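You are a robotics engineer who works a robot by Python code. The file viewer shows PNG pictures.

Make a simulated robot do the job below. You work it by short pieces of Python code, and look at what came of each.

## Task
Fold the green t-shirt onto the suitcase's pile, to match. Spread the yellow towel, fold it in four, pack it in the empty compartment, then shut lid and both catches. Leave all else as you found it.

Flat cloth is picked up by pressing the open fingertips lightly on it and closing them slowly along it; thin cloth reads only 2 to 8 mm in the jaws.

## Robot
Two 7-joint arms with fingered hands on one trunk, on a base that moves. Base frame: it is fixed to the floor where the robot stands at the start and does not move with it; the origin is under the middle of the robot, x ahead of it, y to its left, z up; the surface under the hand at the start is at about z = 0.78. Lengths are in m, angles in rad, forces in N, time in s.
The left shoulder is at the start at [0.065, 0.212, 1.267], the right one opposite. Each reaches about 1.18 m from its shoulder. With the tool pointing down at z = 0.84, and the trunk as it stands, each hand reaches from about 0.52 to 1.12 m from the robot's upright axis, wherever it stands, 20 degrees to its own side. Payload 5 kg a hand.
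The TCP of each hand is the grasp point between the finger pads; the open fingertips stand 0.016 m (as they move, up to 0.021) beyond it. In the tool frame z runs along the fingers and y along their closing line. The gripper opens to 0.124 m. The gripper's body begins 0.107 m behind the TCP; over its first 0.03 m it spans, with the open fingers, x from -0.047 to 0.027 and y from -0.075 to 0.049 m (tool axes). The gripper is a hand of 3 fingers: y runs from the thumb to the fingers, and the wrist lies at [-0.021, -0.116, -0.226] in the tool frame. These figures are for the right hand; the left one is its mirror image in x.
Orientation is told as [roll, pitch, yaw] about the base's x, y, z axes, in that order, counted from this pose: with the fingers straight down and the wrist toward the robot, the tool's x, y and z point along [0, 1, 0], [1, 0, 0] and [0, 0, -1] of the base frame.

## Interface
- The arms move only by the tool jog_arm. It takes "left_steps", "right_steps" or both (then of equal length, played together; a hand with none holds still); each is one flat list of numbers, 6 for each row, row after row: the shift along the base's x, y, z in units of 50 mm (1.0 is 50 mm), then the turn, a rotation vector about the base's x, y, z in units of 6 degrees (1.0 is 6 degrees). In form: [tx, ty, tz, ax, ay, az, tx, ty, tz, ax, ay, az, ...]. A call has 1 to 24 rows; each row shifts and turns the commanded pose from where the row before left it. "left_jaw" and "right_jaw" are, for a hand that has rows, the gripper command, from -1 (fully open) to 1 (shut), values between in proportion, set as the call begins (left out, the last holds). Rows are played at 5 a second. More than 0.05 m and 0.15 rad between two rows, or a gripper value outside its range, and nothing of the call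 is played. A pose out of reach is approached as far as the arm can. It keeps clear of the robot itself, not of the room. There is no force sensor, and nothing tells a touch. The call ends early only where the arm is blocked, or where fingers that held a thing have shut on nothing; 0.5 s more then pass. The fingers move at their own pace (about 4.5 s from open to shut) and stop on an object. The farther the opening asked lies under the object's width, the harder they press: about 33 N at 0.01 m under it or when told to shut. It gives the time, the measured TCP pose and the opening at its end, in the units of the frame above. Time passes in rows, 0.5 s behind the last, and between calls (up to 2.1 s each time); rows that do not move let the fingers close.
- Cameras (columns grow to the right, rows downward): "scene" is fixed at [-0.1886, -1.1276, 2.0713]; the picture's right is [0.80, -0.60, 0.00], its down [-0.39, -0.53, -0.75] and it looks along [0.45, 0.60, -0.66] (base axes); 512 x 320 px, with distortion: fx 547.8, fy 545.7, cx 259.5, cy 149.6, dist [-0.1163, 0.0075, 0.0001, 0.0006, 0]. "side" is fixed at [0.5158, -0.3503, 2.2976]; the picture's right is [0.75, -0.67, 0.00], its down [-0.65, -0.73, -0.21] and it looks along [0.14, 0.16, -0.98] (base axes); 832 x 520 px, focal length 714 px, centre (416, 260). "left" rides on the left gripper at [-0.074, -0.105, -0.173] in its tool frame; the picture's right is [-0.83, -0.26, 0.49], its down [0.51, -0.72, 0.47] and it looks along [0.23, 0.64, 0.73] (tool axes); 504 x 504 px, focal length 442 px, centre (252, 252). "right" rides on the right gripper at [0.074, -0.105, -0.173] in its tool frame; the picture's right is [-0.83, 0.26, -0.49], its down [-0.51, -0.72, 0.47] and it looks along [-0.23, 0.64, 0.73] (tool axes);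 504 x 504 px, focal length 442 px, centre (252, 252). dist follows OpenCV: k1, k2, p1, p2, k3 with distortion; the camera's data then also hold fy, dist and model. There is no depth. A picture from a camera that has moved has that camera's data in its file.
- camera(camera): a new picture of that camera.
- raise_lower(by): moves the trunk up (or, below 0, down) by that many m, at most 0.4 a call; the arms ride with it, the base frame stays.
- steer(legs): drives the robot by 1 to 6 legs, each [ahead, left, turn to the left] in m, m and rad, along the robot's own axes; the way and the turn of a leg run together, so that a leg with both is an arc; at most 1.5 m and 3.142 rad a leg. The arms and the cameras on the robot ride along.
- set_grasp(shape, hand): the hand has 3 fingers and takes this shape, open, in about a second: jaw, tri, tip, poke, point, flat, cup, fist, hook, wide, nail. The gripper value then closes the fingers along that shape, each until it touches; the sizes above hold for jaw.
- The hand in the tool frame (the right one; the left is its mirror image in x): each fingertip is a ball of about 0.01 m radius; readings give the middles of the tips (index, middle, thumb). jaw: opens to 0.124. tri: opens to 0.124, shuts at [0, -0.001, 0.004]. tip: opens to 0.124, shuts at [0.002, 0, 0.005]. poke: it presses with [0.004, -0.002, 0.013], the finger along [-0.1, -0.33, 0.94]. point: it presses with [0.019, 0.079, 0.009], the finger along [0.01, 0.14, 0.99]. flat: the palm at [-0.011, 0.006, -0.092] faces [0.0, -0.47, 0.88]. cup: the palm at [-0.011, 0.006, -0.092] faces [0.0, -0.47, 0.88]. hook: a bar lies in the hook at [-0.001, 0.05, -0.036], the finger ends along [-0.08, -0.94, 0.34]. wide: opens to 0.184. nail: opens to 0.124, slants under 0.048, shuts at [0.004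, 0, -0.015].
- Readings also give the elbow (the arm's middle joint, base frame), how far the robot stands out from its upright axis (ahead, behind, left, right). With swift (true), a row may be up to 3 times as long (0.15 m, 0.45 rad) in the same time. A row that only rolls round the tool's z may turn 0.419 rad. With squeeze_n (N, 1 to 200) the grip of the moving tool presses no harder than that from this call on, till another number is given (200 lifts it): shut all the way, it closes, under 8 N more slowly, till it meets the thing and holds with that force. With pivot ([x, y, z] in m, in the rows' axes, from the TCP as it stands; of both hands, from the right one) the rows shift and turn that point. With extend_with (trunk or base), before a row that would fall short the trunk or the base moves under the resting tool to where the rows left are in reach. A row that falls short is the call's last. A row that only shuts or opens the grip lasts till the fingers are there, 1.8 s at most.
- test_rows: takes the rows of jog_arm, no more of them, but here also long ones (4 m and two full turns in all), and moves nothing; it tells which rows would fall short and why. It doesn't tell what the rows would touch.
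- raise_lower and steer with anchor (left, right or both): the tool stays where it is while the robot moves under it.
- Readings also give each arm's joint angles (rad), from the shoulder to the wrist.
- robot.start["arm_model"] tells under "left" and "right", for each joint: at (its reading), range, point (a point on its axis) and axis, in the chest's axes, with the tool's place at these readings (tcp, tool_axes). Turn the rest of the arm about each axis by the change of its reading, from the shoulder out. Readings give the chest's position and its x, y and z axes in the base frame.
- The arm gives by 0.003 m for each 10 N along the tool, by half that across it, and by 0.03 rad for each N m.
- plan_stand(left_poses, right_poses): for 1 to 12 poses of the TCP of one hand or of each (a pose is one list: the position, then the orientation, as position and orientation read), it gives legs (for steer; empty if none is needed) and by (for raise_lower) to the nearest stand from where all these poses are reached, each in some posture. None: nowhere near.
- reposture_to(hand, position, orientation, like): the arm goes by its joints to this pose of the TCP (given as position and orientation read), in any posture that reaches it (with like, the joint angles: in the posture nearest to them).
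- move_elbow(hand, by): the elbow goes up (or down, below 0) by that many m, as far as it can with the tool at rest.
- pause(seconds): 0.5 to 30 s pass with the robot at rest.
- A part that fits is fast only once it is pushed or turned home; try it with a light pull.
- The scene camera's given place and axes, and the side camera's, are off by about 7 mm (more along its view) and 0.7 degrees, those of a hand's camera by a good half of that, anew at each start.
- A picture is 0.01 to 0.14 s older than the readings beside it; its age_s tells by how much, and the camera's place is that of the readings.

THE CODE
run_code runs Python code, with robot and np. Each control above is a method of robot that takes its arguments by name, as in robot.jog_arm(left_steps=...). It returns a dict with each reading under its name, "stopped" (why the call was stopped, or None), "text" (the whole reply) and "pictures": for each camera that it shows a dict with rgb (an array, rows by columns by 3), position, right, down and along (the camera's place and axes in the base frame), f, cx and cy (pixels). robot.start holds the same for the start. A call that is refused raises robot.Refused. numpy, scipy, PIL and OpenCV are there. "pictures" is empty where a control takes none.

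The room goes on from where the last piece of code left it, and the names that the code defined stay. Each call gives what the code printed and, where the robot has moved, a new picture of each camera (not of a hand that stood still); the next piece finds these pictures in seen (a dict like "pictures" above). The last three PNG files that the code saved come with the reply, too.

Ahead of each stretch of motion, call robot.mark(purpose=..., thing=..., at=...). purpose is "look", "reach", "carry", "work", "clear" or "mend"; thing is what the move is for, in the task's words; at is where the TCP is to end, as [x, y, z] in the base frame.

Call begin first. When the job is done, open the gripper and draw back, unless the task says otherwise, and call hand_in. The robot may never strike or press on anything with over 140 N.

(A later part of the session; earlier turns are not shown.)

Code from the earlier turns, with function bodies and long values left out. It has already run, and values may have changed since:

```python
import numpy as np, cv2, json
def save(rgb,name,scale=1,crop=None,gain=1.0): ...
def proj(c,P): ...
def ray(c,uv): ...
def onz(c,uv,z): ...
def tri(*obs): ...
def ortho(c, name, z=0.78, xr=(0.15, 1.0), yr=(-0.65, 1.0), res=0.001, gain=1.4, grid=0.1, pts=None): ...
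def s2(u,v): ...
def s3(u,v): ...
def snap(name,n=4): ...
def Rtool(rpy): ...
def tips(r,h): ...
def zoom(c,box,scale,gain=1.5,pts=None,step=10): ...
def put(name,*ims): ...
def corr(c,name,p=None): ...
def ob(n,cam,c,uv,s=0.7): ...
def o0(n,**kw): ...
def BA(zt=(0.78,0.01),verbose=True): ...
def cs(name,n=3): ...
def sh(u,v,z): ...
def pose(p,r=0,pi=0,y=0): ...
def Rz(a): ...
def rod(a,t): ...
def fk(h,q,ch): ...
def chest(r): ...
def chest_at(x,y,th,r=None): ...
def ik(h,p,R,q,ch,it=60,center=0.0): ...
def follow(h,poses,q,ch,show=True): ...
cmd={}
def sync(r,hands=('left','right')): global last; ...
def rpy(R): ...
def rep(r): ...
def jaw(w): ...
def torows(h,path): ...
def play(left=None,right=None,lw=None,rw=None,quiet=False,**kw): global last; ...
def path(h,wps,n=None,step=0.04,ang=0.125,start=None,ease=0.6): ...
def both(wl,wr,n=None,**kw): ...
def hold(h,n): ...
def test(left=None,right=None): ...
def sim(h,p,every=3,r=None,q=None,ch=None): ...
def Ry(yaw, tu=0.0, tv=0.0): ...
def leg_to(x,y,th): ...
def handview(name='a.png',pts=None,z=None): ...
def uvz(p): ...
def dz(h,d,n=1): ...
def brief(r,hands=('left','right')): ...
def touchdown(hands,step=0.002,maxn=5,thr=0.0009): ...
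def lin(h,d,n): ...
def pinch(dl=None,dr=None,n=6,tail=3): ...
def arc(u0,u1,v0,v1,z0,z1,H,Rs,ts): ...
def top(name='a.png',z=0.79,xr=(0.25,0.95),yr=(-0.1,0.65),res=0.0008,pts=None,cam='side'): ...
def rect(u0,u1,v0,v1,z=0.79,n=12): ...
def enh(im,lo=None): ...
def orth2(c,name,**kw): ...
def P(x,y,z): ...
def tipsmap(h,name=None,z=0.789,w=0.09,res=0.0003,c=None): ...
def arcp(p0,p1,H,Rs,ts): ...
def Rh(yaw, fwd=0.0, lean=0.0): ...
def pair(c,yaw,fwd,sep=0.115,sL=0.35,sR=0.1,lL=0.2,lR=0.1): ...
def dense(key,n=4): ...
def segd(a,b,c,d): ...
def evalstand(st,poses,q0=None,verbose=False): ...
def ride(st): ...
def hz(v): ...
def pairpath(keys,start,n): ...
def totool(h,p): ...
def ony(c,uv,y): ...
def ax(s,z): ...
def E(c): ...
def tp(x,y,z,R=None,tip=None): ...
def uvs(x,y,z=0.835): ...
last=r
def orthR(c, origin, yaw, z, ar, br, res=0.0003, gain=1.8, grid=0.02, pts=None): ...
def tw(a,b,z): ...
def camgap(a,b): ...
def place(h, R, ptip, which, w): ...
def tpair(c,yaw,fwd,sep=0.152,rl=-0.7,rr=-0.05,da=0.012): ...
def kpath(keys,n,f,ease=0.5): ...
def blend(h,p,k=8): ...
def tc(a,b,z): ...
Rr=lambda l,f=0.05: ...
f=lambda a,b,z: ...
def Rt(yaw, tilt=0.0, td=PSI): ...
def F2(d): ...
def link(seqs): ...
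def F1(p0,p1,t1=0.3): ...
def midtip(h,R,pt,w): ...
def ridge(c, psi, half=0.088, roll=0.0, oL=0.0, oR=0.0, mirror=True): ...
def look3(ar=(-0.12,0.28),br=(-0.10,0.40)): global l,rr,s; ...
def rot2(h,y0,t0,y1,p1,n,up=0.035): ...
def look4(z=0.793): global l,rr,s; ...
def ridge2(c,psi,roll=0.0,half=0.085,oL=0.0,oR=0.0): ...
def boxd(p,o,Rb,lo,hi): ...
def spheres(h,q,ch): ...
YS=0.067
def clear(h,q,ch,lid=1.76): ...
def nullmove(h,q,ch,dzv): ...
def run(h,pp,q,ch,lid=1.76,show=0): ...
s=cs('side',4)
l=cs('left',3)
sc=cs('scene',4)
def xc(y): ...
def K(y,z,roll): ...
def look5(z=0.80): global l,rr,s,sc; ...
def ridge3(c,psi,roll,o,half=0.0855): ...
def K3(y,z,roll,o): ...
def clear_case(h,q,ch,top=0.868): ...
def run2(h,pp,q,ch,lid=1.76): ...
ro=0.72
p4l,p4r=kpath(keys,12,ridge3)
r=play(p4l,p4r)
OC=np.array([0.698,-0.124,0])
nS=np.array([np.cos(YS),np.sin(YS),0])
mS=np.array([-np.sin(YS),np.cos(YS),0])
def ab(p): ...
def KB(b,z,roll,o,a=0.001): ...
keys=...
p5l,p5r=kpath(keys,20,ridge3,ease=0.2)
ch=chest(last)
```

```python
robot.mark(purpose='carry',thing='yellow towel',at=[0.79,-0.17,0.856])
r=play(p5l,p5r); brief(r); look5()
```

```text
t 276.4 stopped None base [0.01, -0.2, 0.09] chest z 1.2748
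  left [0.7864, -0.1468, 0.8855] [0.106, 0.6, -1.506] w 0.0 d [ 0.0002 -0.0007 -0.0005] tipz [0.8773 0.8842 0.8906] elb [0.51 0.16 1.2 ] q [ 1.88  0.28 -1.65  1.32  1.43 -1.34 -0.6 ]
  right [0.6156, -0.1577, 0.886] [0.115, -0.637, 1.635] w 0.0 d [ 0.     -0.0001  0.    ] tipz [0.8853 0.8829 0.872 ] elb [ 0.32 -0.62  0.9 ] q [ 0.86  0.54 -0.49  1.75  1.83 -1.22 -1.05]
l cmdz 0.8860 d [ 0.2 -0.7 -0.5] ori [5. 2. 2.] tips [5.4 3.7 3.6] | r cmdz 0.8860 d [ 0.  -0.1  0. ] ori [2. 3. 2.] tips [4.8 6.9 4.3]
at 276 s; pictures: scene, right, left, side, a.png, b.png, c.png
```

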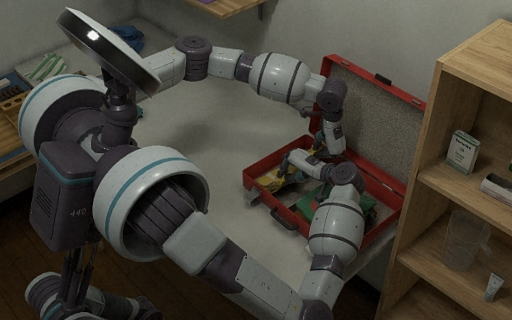

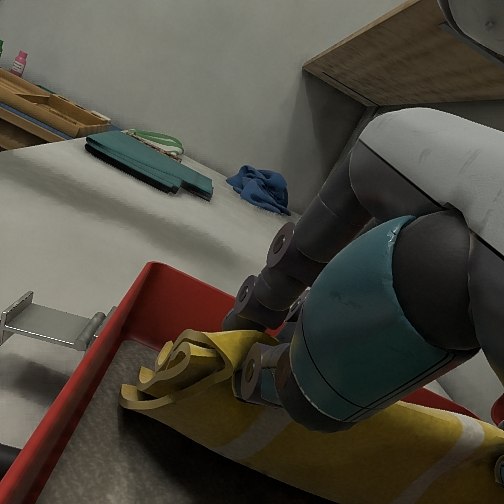

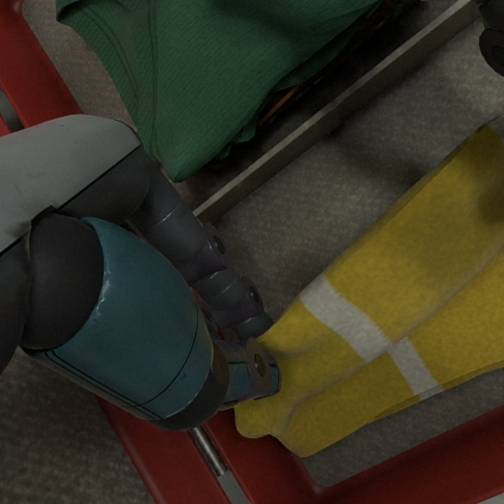

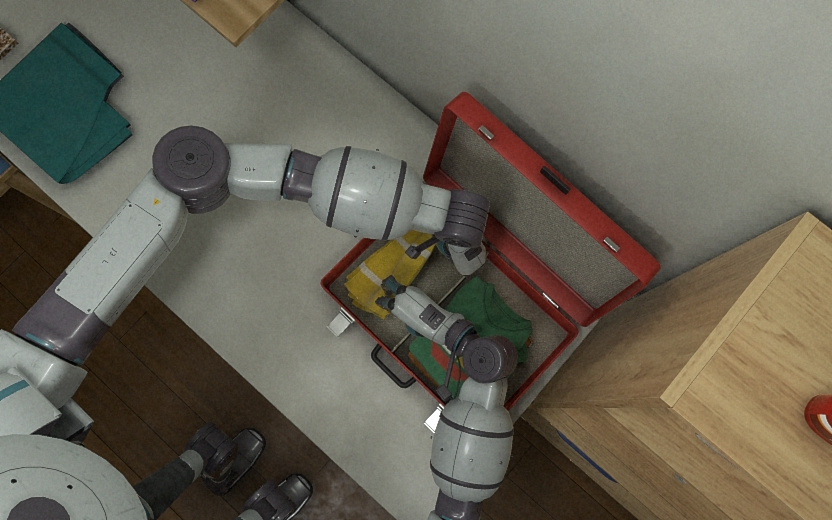

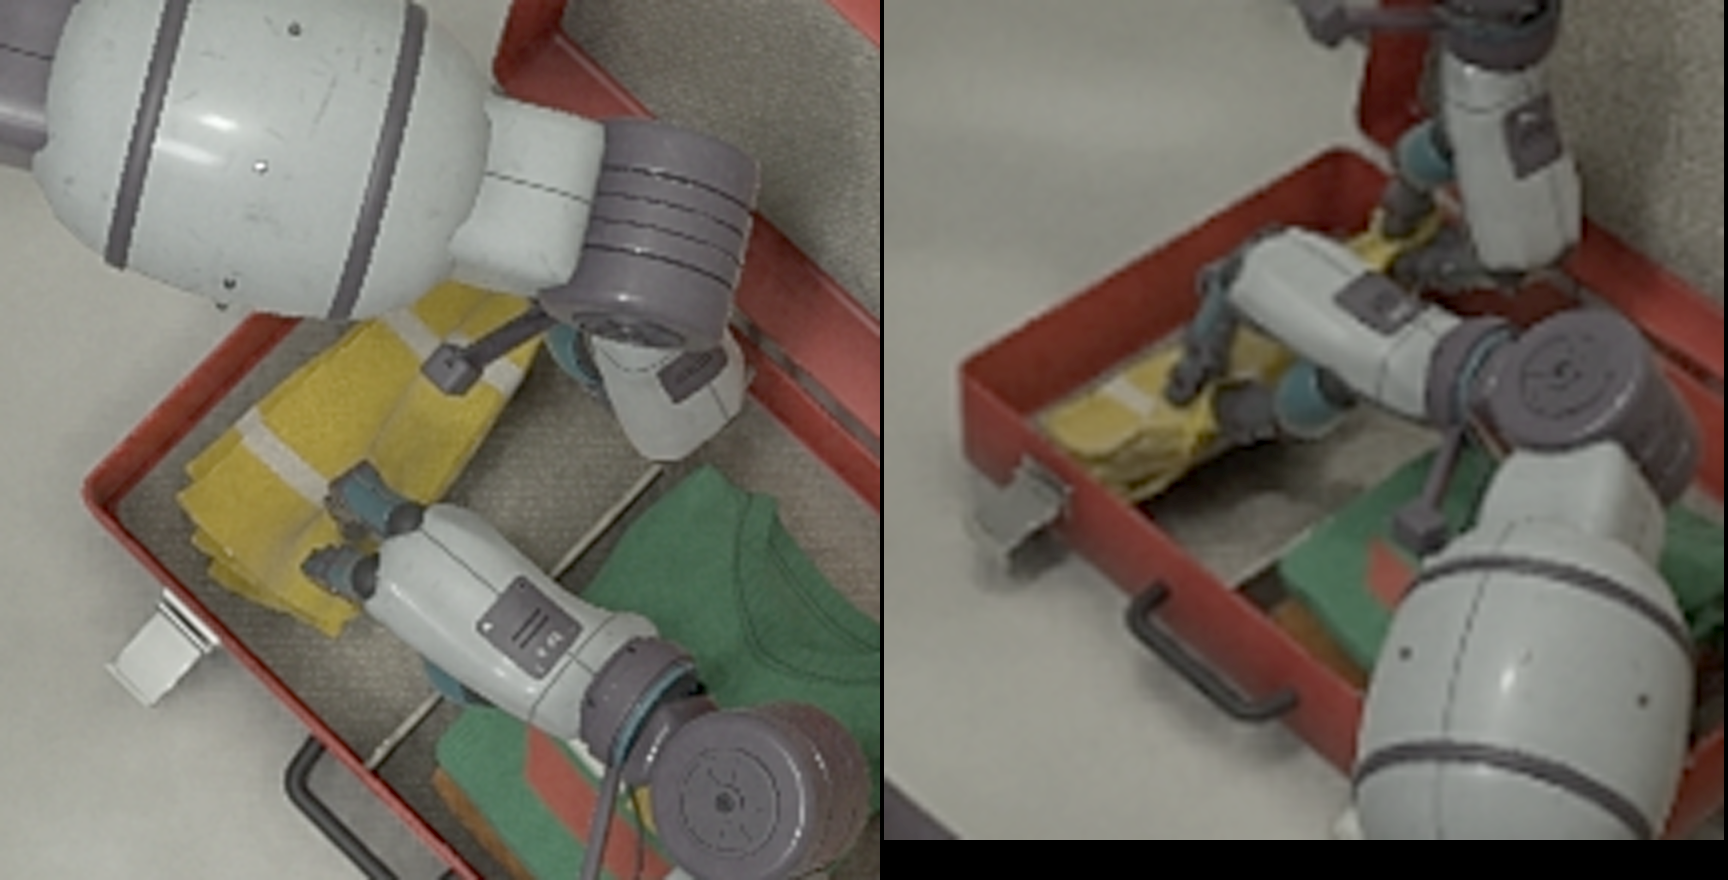

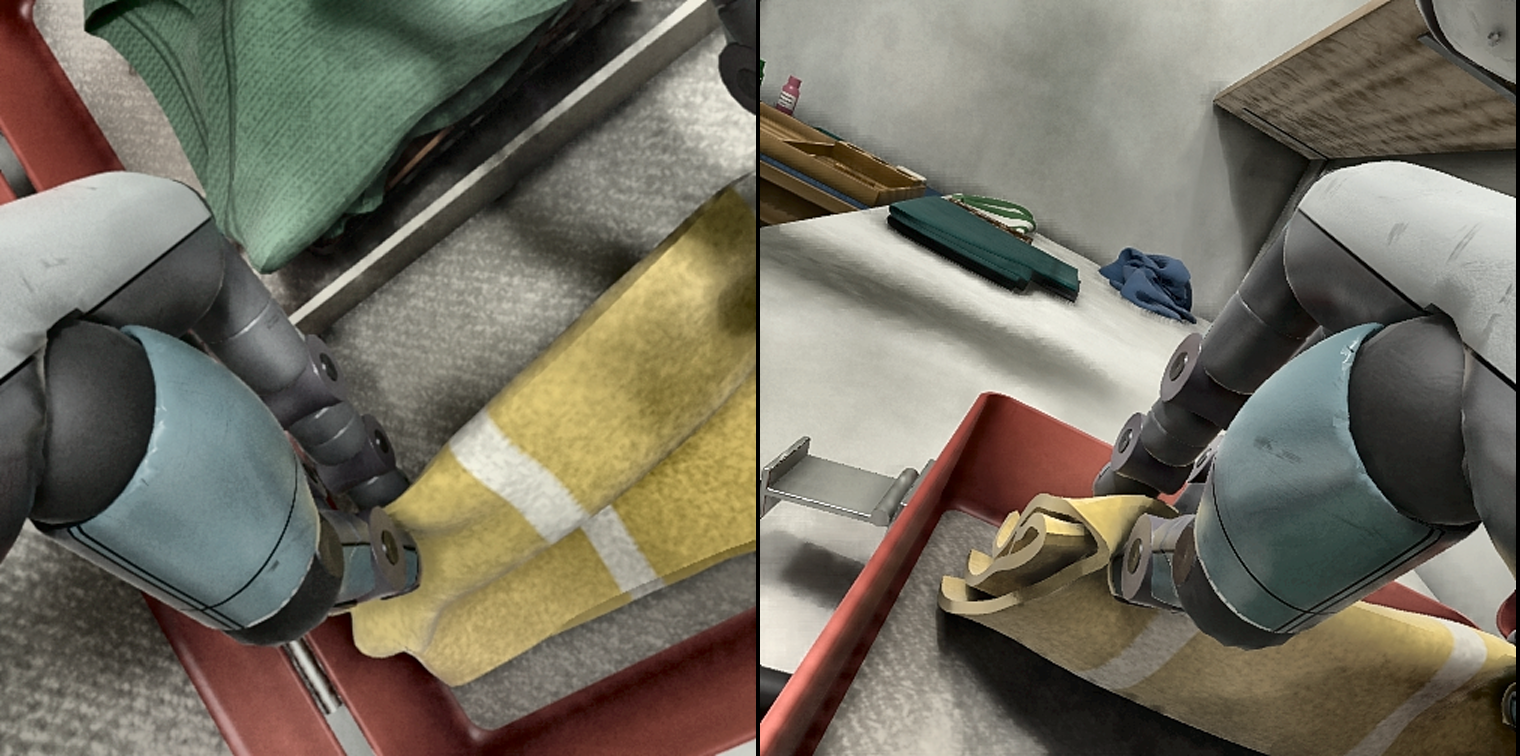

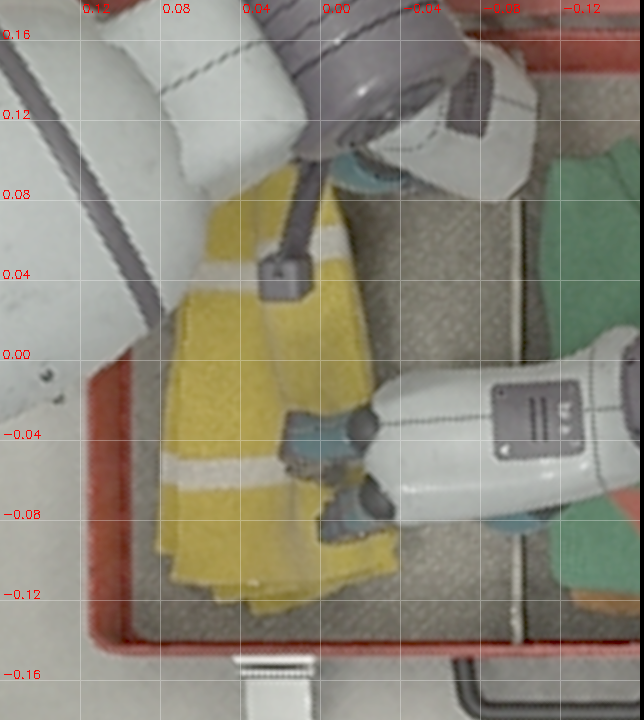

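```python
keys=[KB(-0.028,0.886,0.62,0.11),KB(0.0,0.883,0.63,0.11),KB(0.028,0.882,0.63,0.11)]
p6l,p6r=kpath(keys,8,ridge3,ease=0.5)
ch=chest(last)
print(run2('left',p6l,np.array(last['left_joint angles']),ch)[1:],run2('right',p6r,np.array(last['right_joint angles']),ch)[1:],camgap(p6l,p6r).min())
robot.mark(purpose='work',thing='yellow towel',at=[float(v) for v in p6l[-1][0]])
r=play(p6l,p6r); brief(r); look5()
```

```text
(array([ 0.132,  0.065,  0.272,  0.141,  0.058,  0.666, -0.   ]), array([0.49, 0.2 , 1.2 ])) (array([ 0.45 ,  0.157,  0.1  ,  0.043,  0.009,  0.761, -0.   ]), array([ 0.33, -0.58,  0.89])) 0.037
t 279.2 stopped None base [0.01, -0.1999, 0.09] chest z 1.2751
  left [0.7826, -0.0904, 0.8827] [0.108, 0.6, -1.506] w 0.0 d [ 0.0002 -0.0001  0.0007] tipz [0.8745 0.8814 0.8878] elb [0.49 0.2  1.2 ] q [ 1.87  0.38 -1.65  1.38  1.43 -1.33 -0.64]
  right [0.6125, -0.1019, 0.8825] [0.108, -0.644, 1.64] w 0.0 d [ 0.0007 -0.0002  0.0005] tipz [0.8817 0.8796 0.8684] elb [ 0.33 -0.58  0.89] q [ 0.88  0.47 -0.55  1.74  1.76 -1.18 -1.02]
l cmdz 0.8820 d [ 0.2 -0.1  0.7] ori [-5. -0.  1.] tips [5.4 3.7 3.6] | r cmdz 0.8820 d [ 0.7 -0.2  0.5] ori [-1. -3.  2.] tips [4.8 6.9 4.3]
at 279 s; pictures: scene, right, left, side, a.png, b.png, c.png
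```

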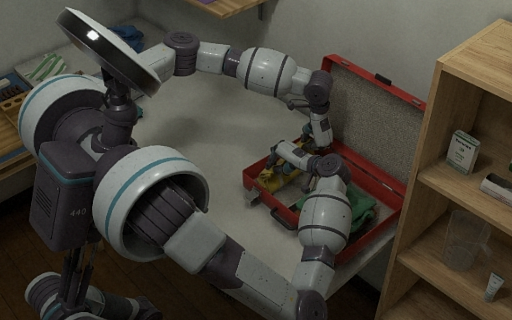

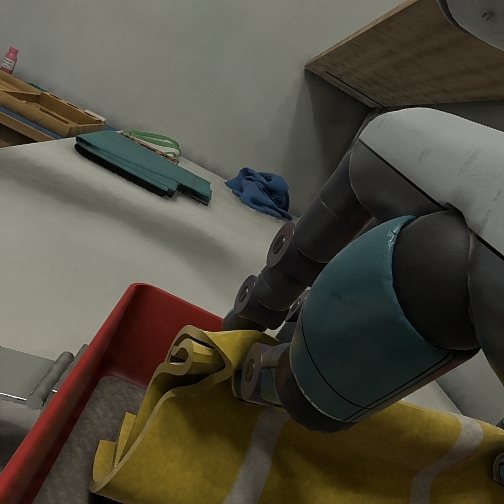

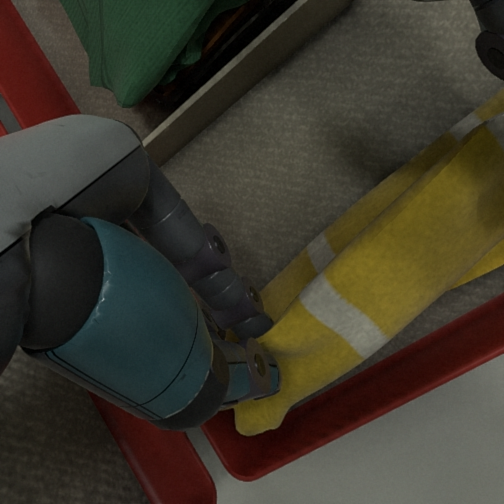

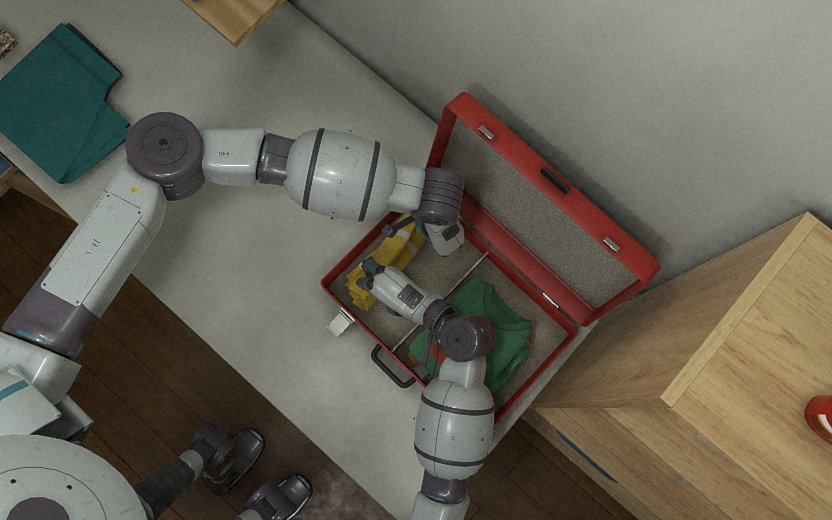

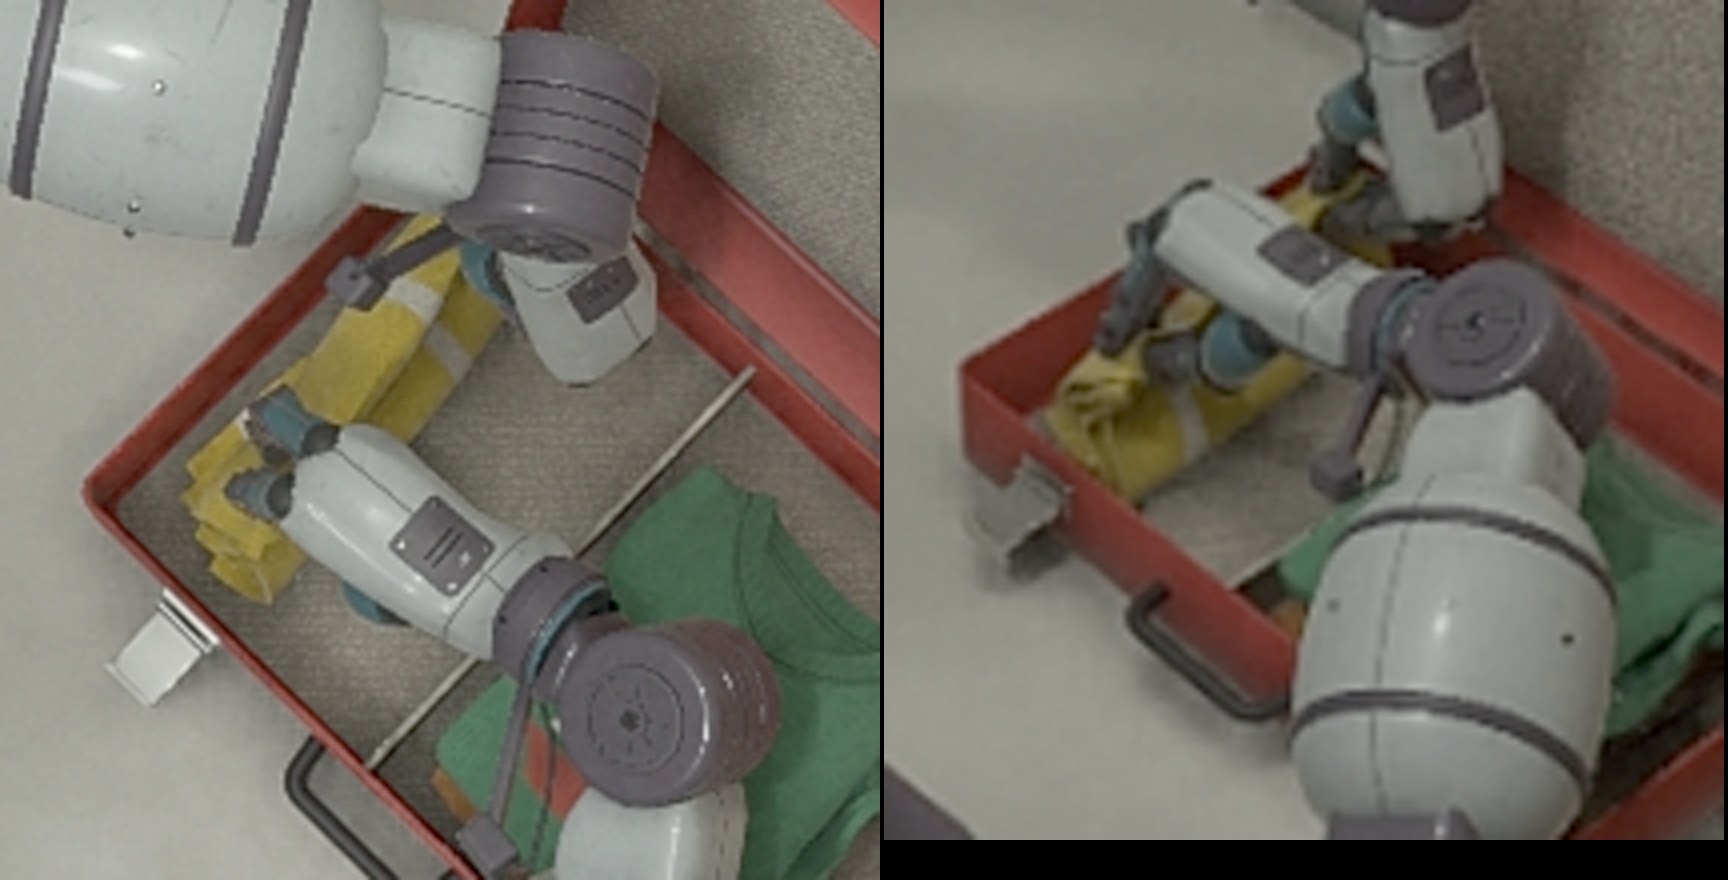

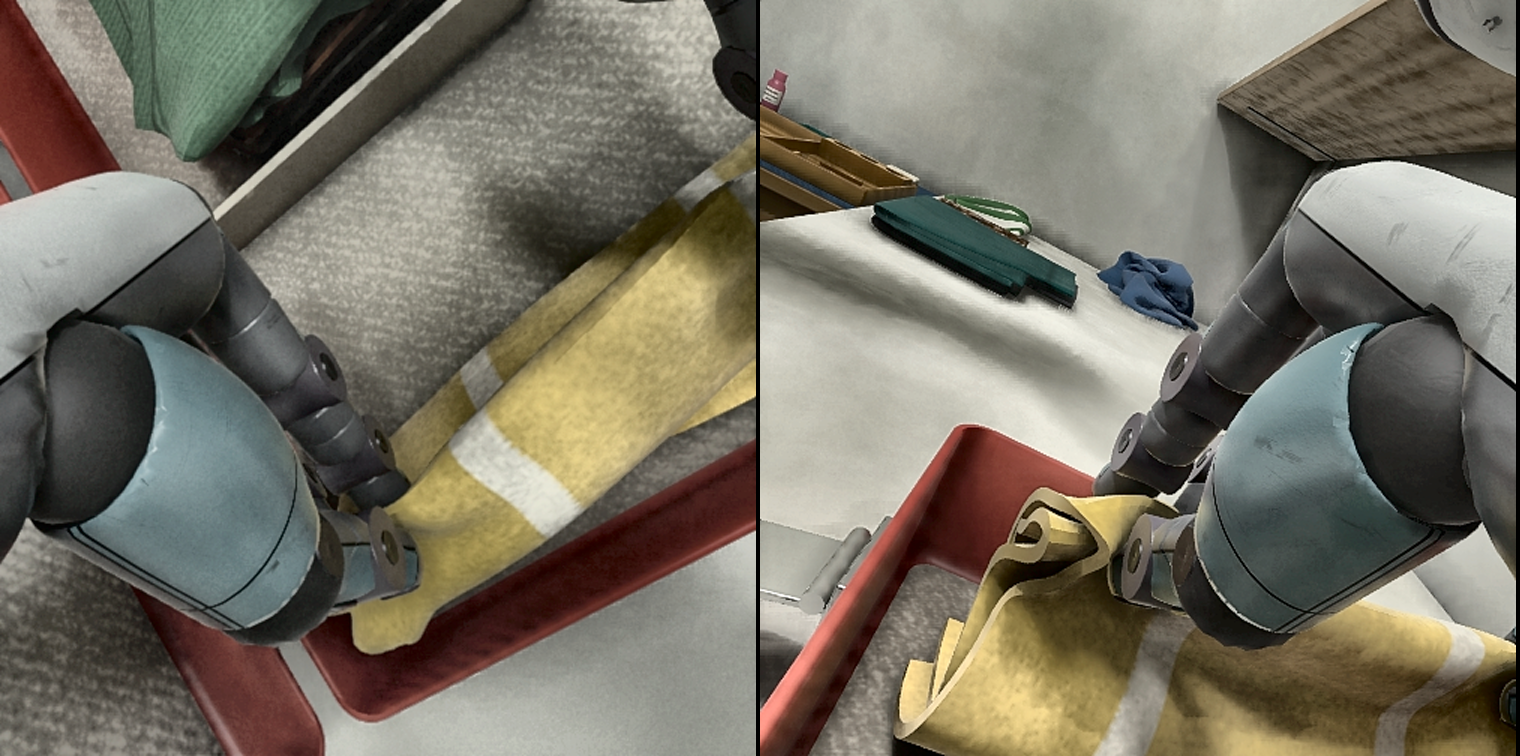

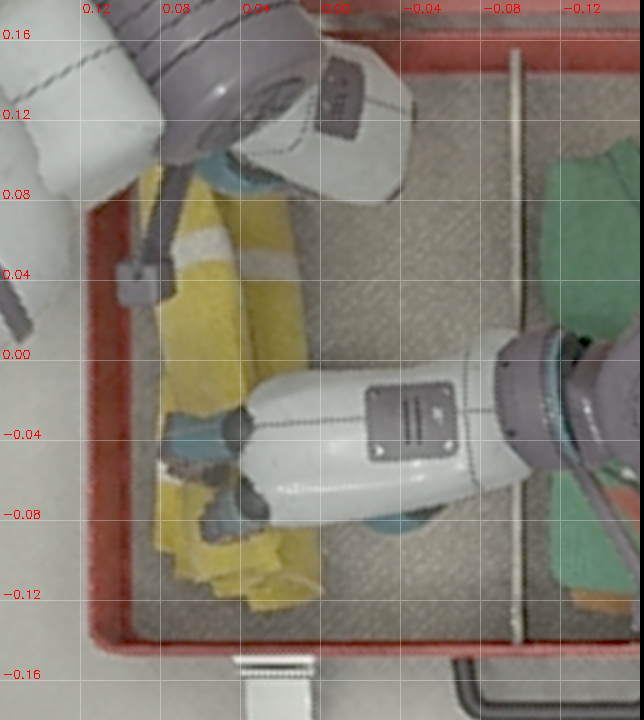

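```python
keys=[KB(0.028,0.882,0.63,0.11),KB(0.036,0.918,0.6,0.13),KB(0.058,0.944,0.55,0.15),KB(0.094,0.944,0.5,0.15)]
p7l,p7r=kpath(keys,11,ridge3,ease=0.5)
ch=chest(last)
print(run2('left',p7l,np.array(last['left_joint angles']),ch)[1:],run2('right',p7r,np.array(last['right_joint angles']),ch)[1:],camgap(p7l,p7r).min())
robot.mark(purpose='mend',thing='yellow towel',at=[float(v) for v in p7l[-1][0]])
r=play(p7l,p7r); brief(r); look5()
put('c.png',zoom(cs('scene',10),(235,130,325,205),10,step=5),zoom(cs('side',10),(320,190,440,310),7,step=10))
```

```text
(array([ 0.08 ,  0.066,  0.324,  0.146,  0.063,  0.661, -0.   ]), array([0.45, 0.28, 1.23])) (array([ 0.349,  0.158,  0.13 ,  0.043,  0.013,  0.72 , -0.   ]), array([ 0.39, -0.54,  0.92])) 0.028
t 281.8 stopped None base [0.01, -0.1999, 0.09] chest z 1.2745
  left [0.7779, -0.0238, 0.9442] [0.147, 0.473, -1.508] w 0.0 d [-0.0001  0.0006  0.0002] tipz [0.9359 0.9434 0.9474] elb [0.45 0.28 1.23] q [ 1.92  0.57 -1.58  1.52  1.51 -1.3  -0.73]
  right [0.6073, -0.0356, 0.9439] [0.155, -0.515, 1.635] w 0.0 d [-0.0001  0.0003 -0.0001] tipz [0.9431 0.939  0.9311] elb [ 0.39 -0.54  0.92] q [ 1.06  0.41 -0.68  1.78  1.62 -1.19 -0.72]
l cmdz 0.9440 d [-0.1  0.6  0.2] ori [-2.  1.  0.] tips [5.4 3.7 3.6] | r cmdz 0.9440 d [-0.1  0.3 -0.1] ori [-0.  3.  2.] tips [4.5 5.6 4.3]
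at 283 s; pictures: scene, right, left, side, a.png, b.png, c.png
```

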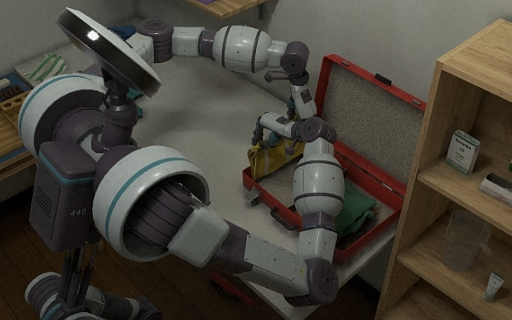

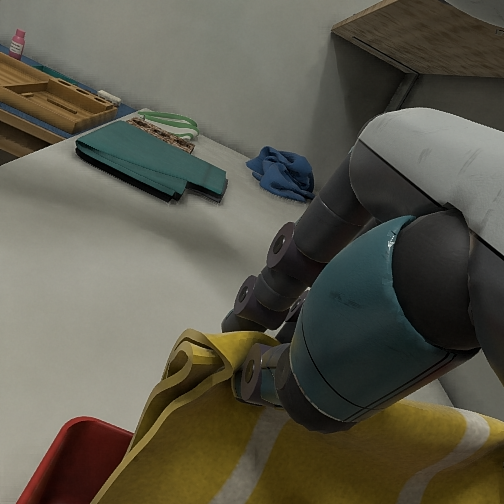

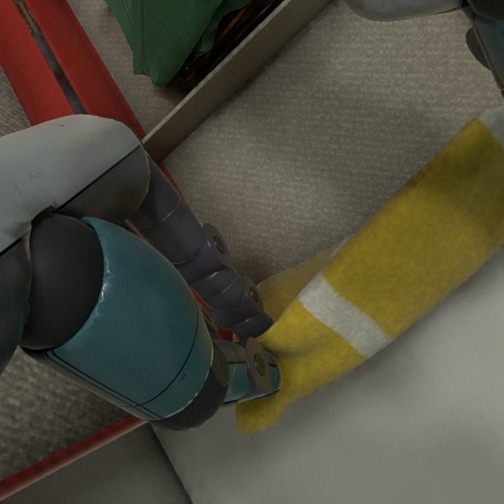

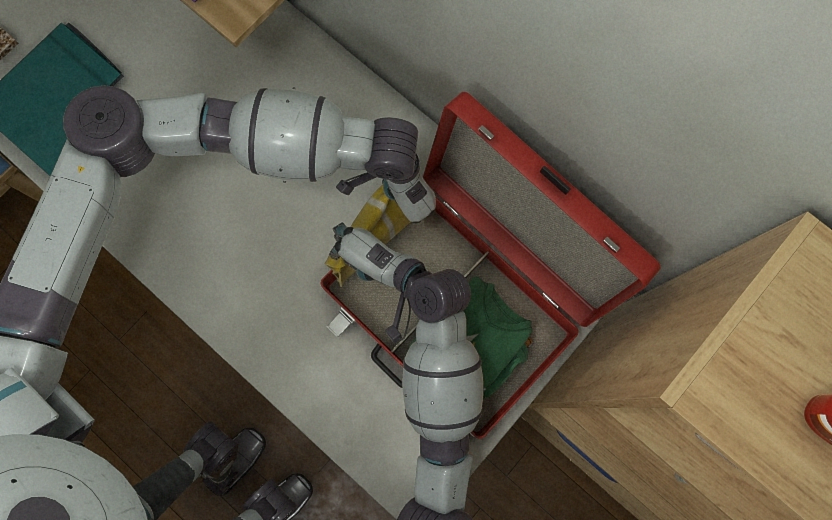

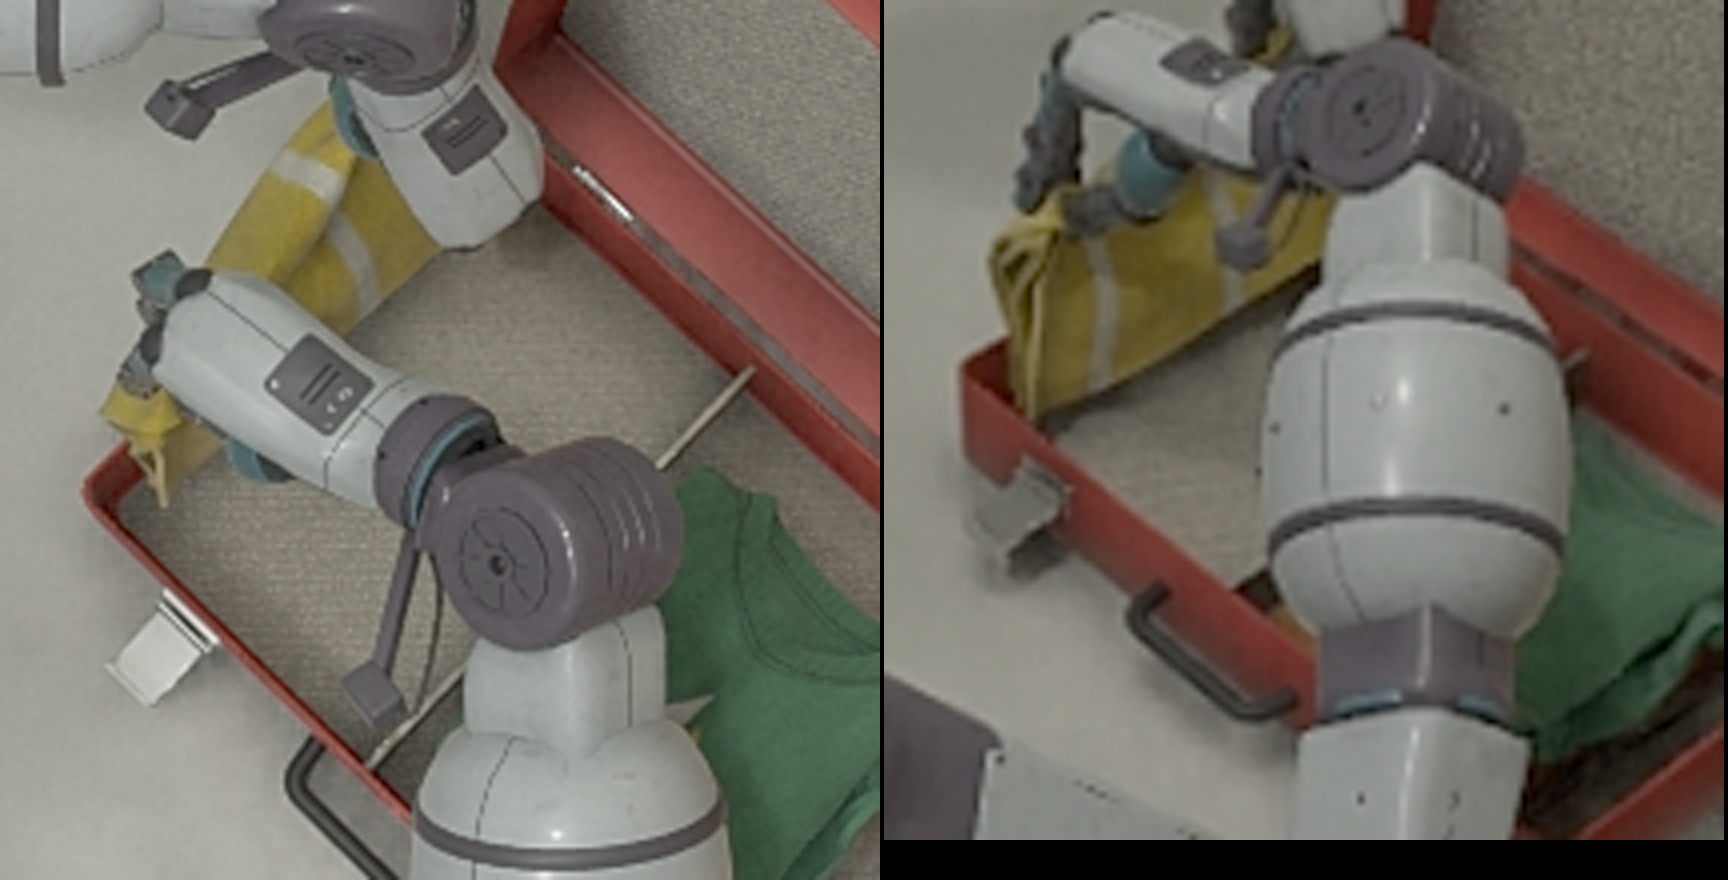

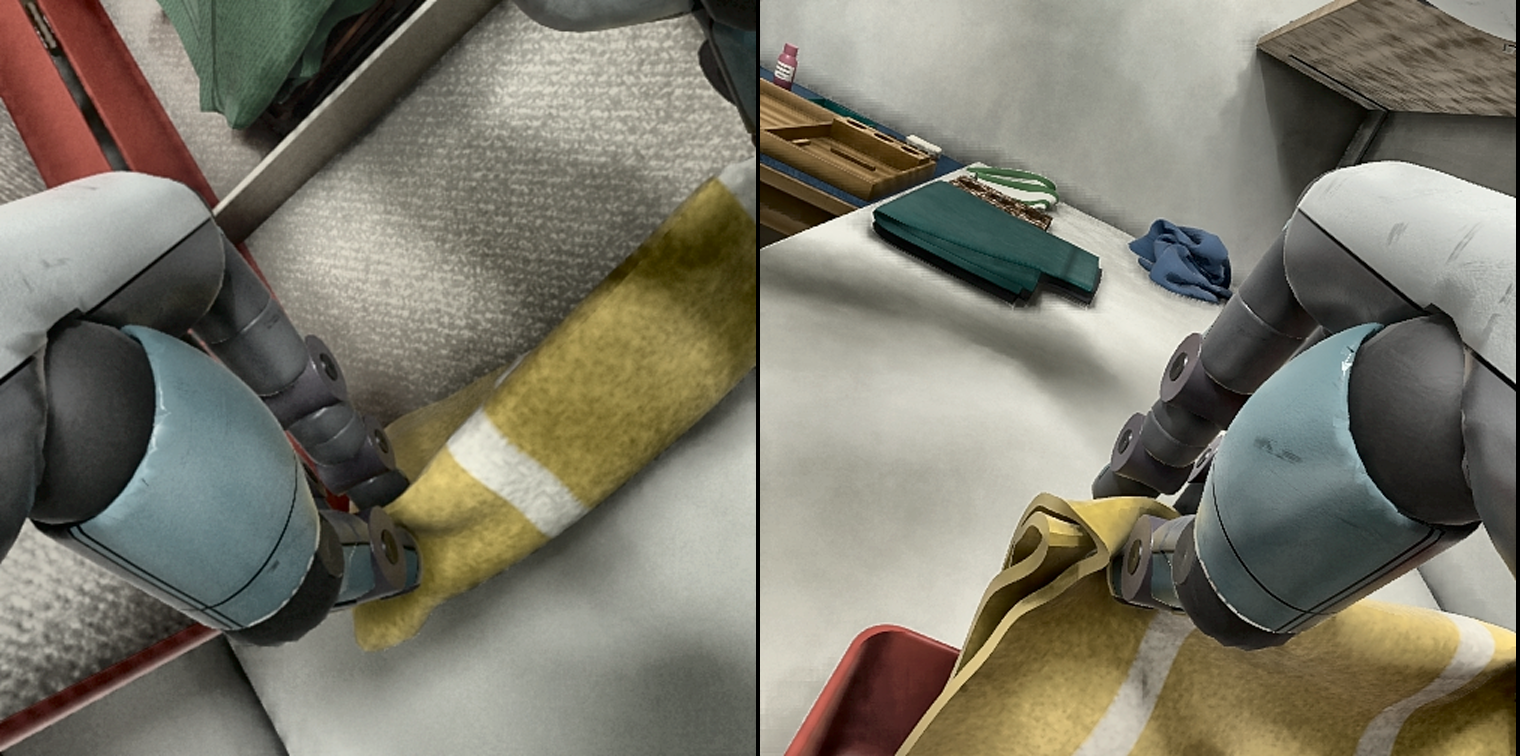

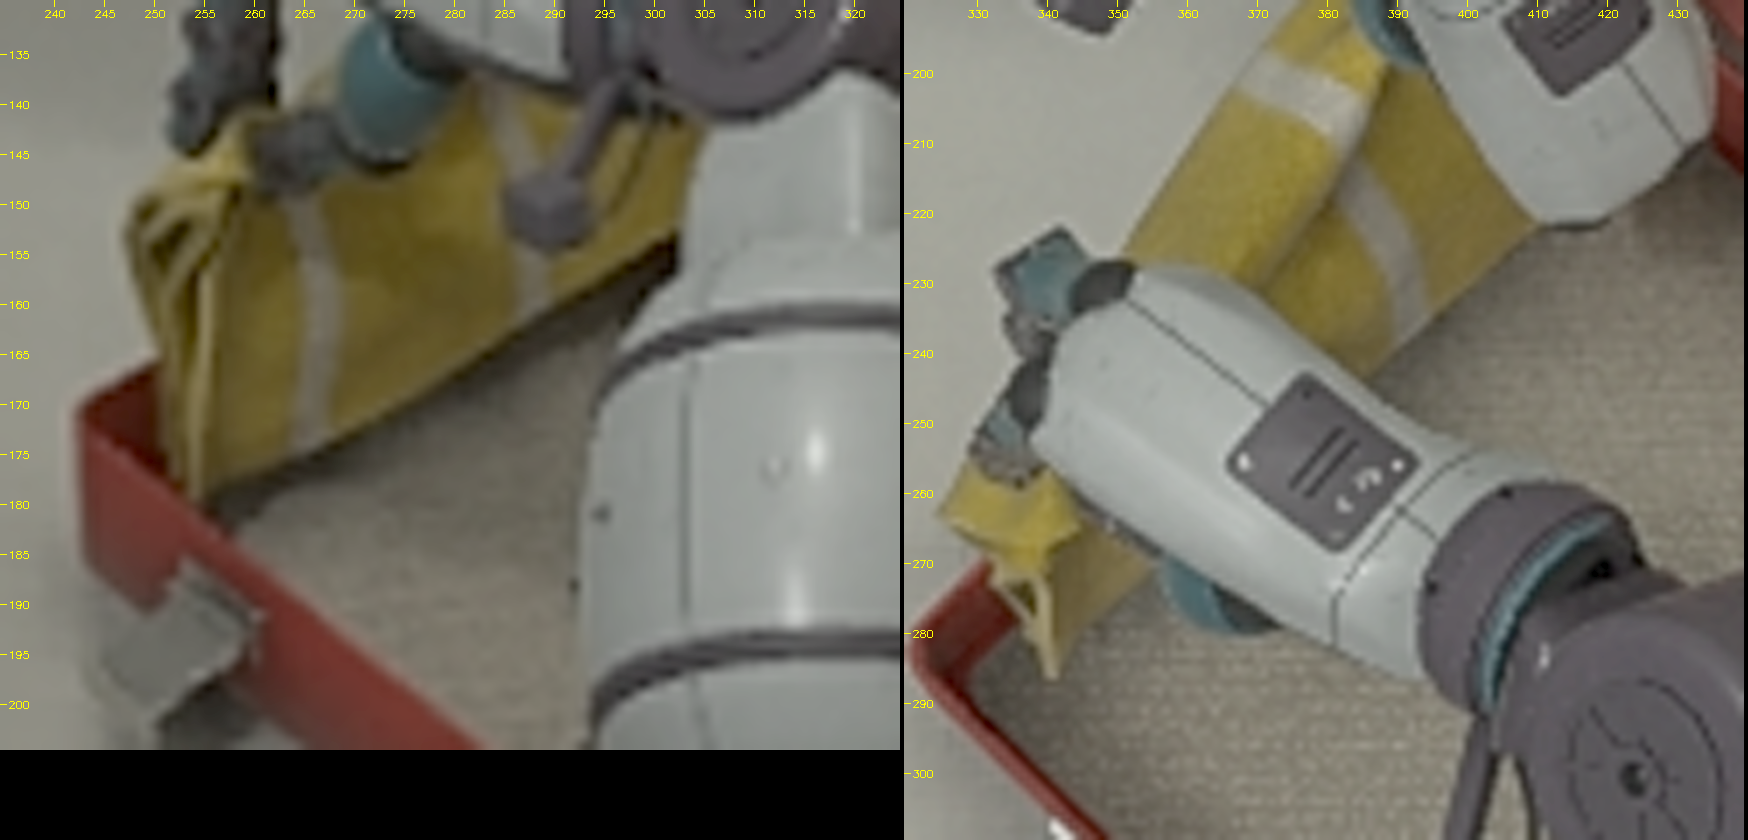

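```python
for nm,obs in(('outer right',[(s,(340.5,286.5)),(sc,(254,180.5))]),('stripe far, right half edge',[(s,(391.8,237)),(sc,(287.5,161))])):
    p,e=tri(*obs); print(nm,ab(p),np.round(e,4))
print([ab(onz(s,u,0.851)) for u in((327,275),(336,266))])
```

```text
outer right [-0.119  0.072  0.811] [0.0007 0.0007]
stripe far, right half edge [0.033 0.071 0.811] [0.0001 0.0001]
[array([-0.124,  0.102,  0.851]), array([-0.098,  0.102,  0.851])]
at 283 s; pictures: none, as the robot has not moved
```

```python
keys=[KB(0.094,0.944,0.5,0.15),KB(0.092,0.932,0.5,0.15,0.002),KB(0.081,0.9235,0.52,0.15,0.003),KB(0.05,0.918,0.6,0.15,0.004),KB(0.025,0.906,0.66,0.14,0.005),KB(0.005,0.888,0.64,0.11,0.005),KB(-0.012,0.868,0.55,0.08,0.005)]
p8l,p8r=kpath(keys,18,ridge3,ease=0.25)
ch=chest(last)
print(run2('left',p8l,np.array(last['left_joint angles']),ch)[1:],run2('right',p8r,np.array(last['right_joint angles']),ch)[1:],camgap(p8l,p8r).min())
robot.mark(purpose='carry',thing='yellow towel',at=[0.79,-0.145,0.846])
r=play(p8l,p8r); brief(r); look5()
```

```text
(array([ 0.08 ,  0.052,  0.289,  0.133,  0.05 ,  0.647, -0.   ]), array([0.5 , 0.18, 1.19])) (array([ 0.353,  0.15 ,  0.11 ,  0.046,  0.012,  0.736, -0.   ]), array([ 0.32, -0.61,  0.9 ])) 0.028
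t 287.0 stopped None base [0.01, -0.2, 0.09] chest z 1.2753
  left [0.7892, -0.1301, 0.8683] [0.084, 0.525, -1.501] w 0.0 d [ 0.0001 -0.0002  0.0003] tipz [0.8603 0.8665 0.8724] elb [0.5  0.18 1.19] q [ 1.84  0.32 -1.63  1.32  1.46 -1.29 -0.64]
  right [0.6193, -0.141, 0.8675] [0.079, -0.565, 1.636] w 0.0 d [ 0.0008  0.0004 -0.0005] tipz [0.8663 0.8635 0.8544] elb [ 0.32 -0.61  0.9 ] q [ 0.88  0.53 -0.54  1.76  1.73 -1.19 -1.02]
l cmdz 0.8680 d [ 0.1 -0.2  0.3] ori [ 0. -4.  3.] tips [5.4 3.7 3.6] | r cmdz 0.8680 d [ 0.8  0.4 -0.5] ori [ 0. -1. -1.] tips [4.5 6.5 4.3]
at 287 s; pictures: scene, right, left, side, a.png, b.png, c.png
```

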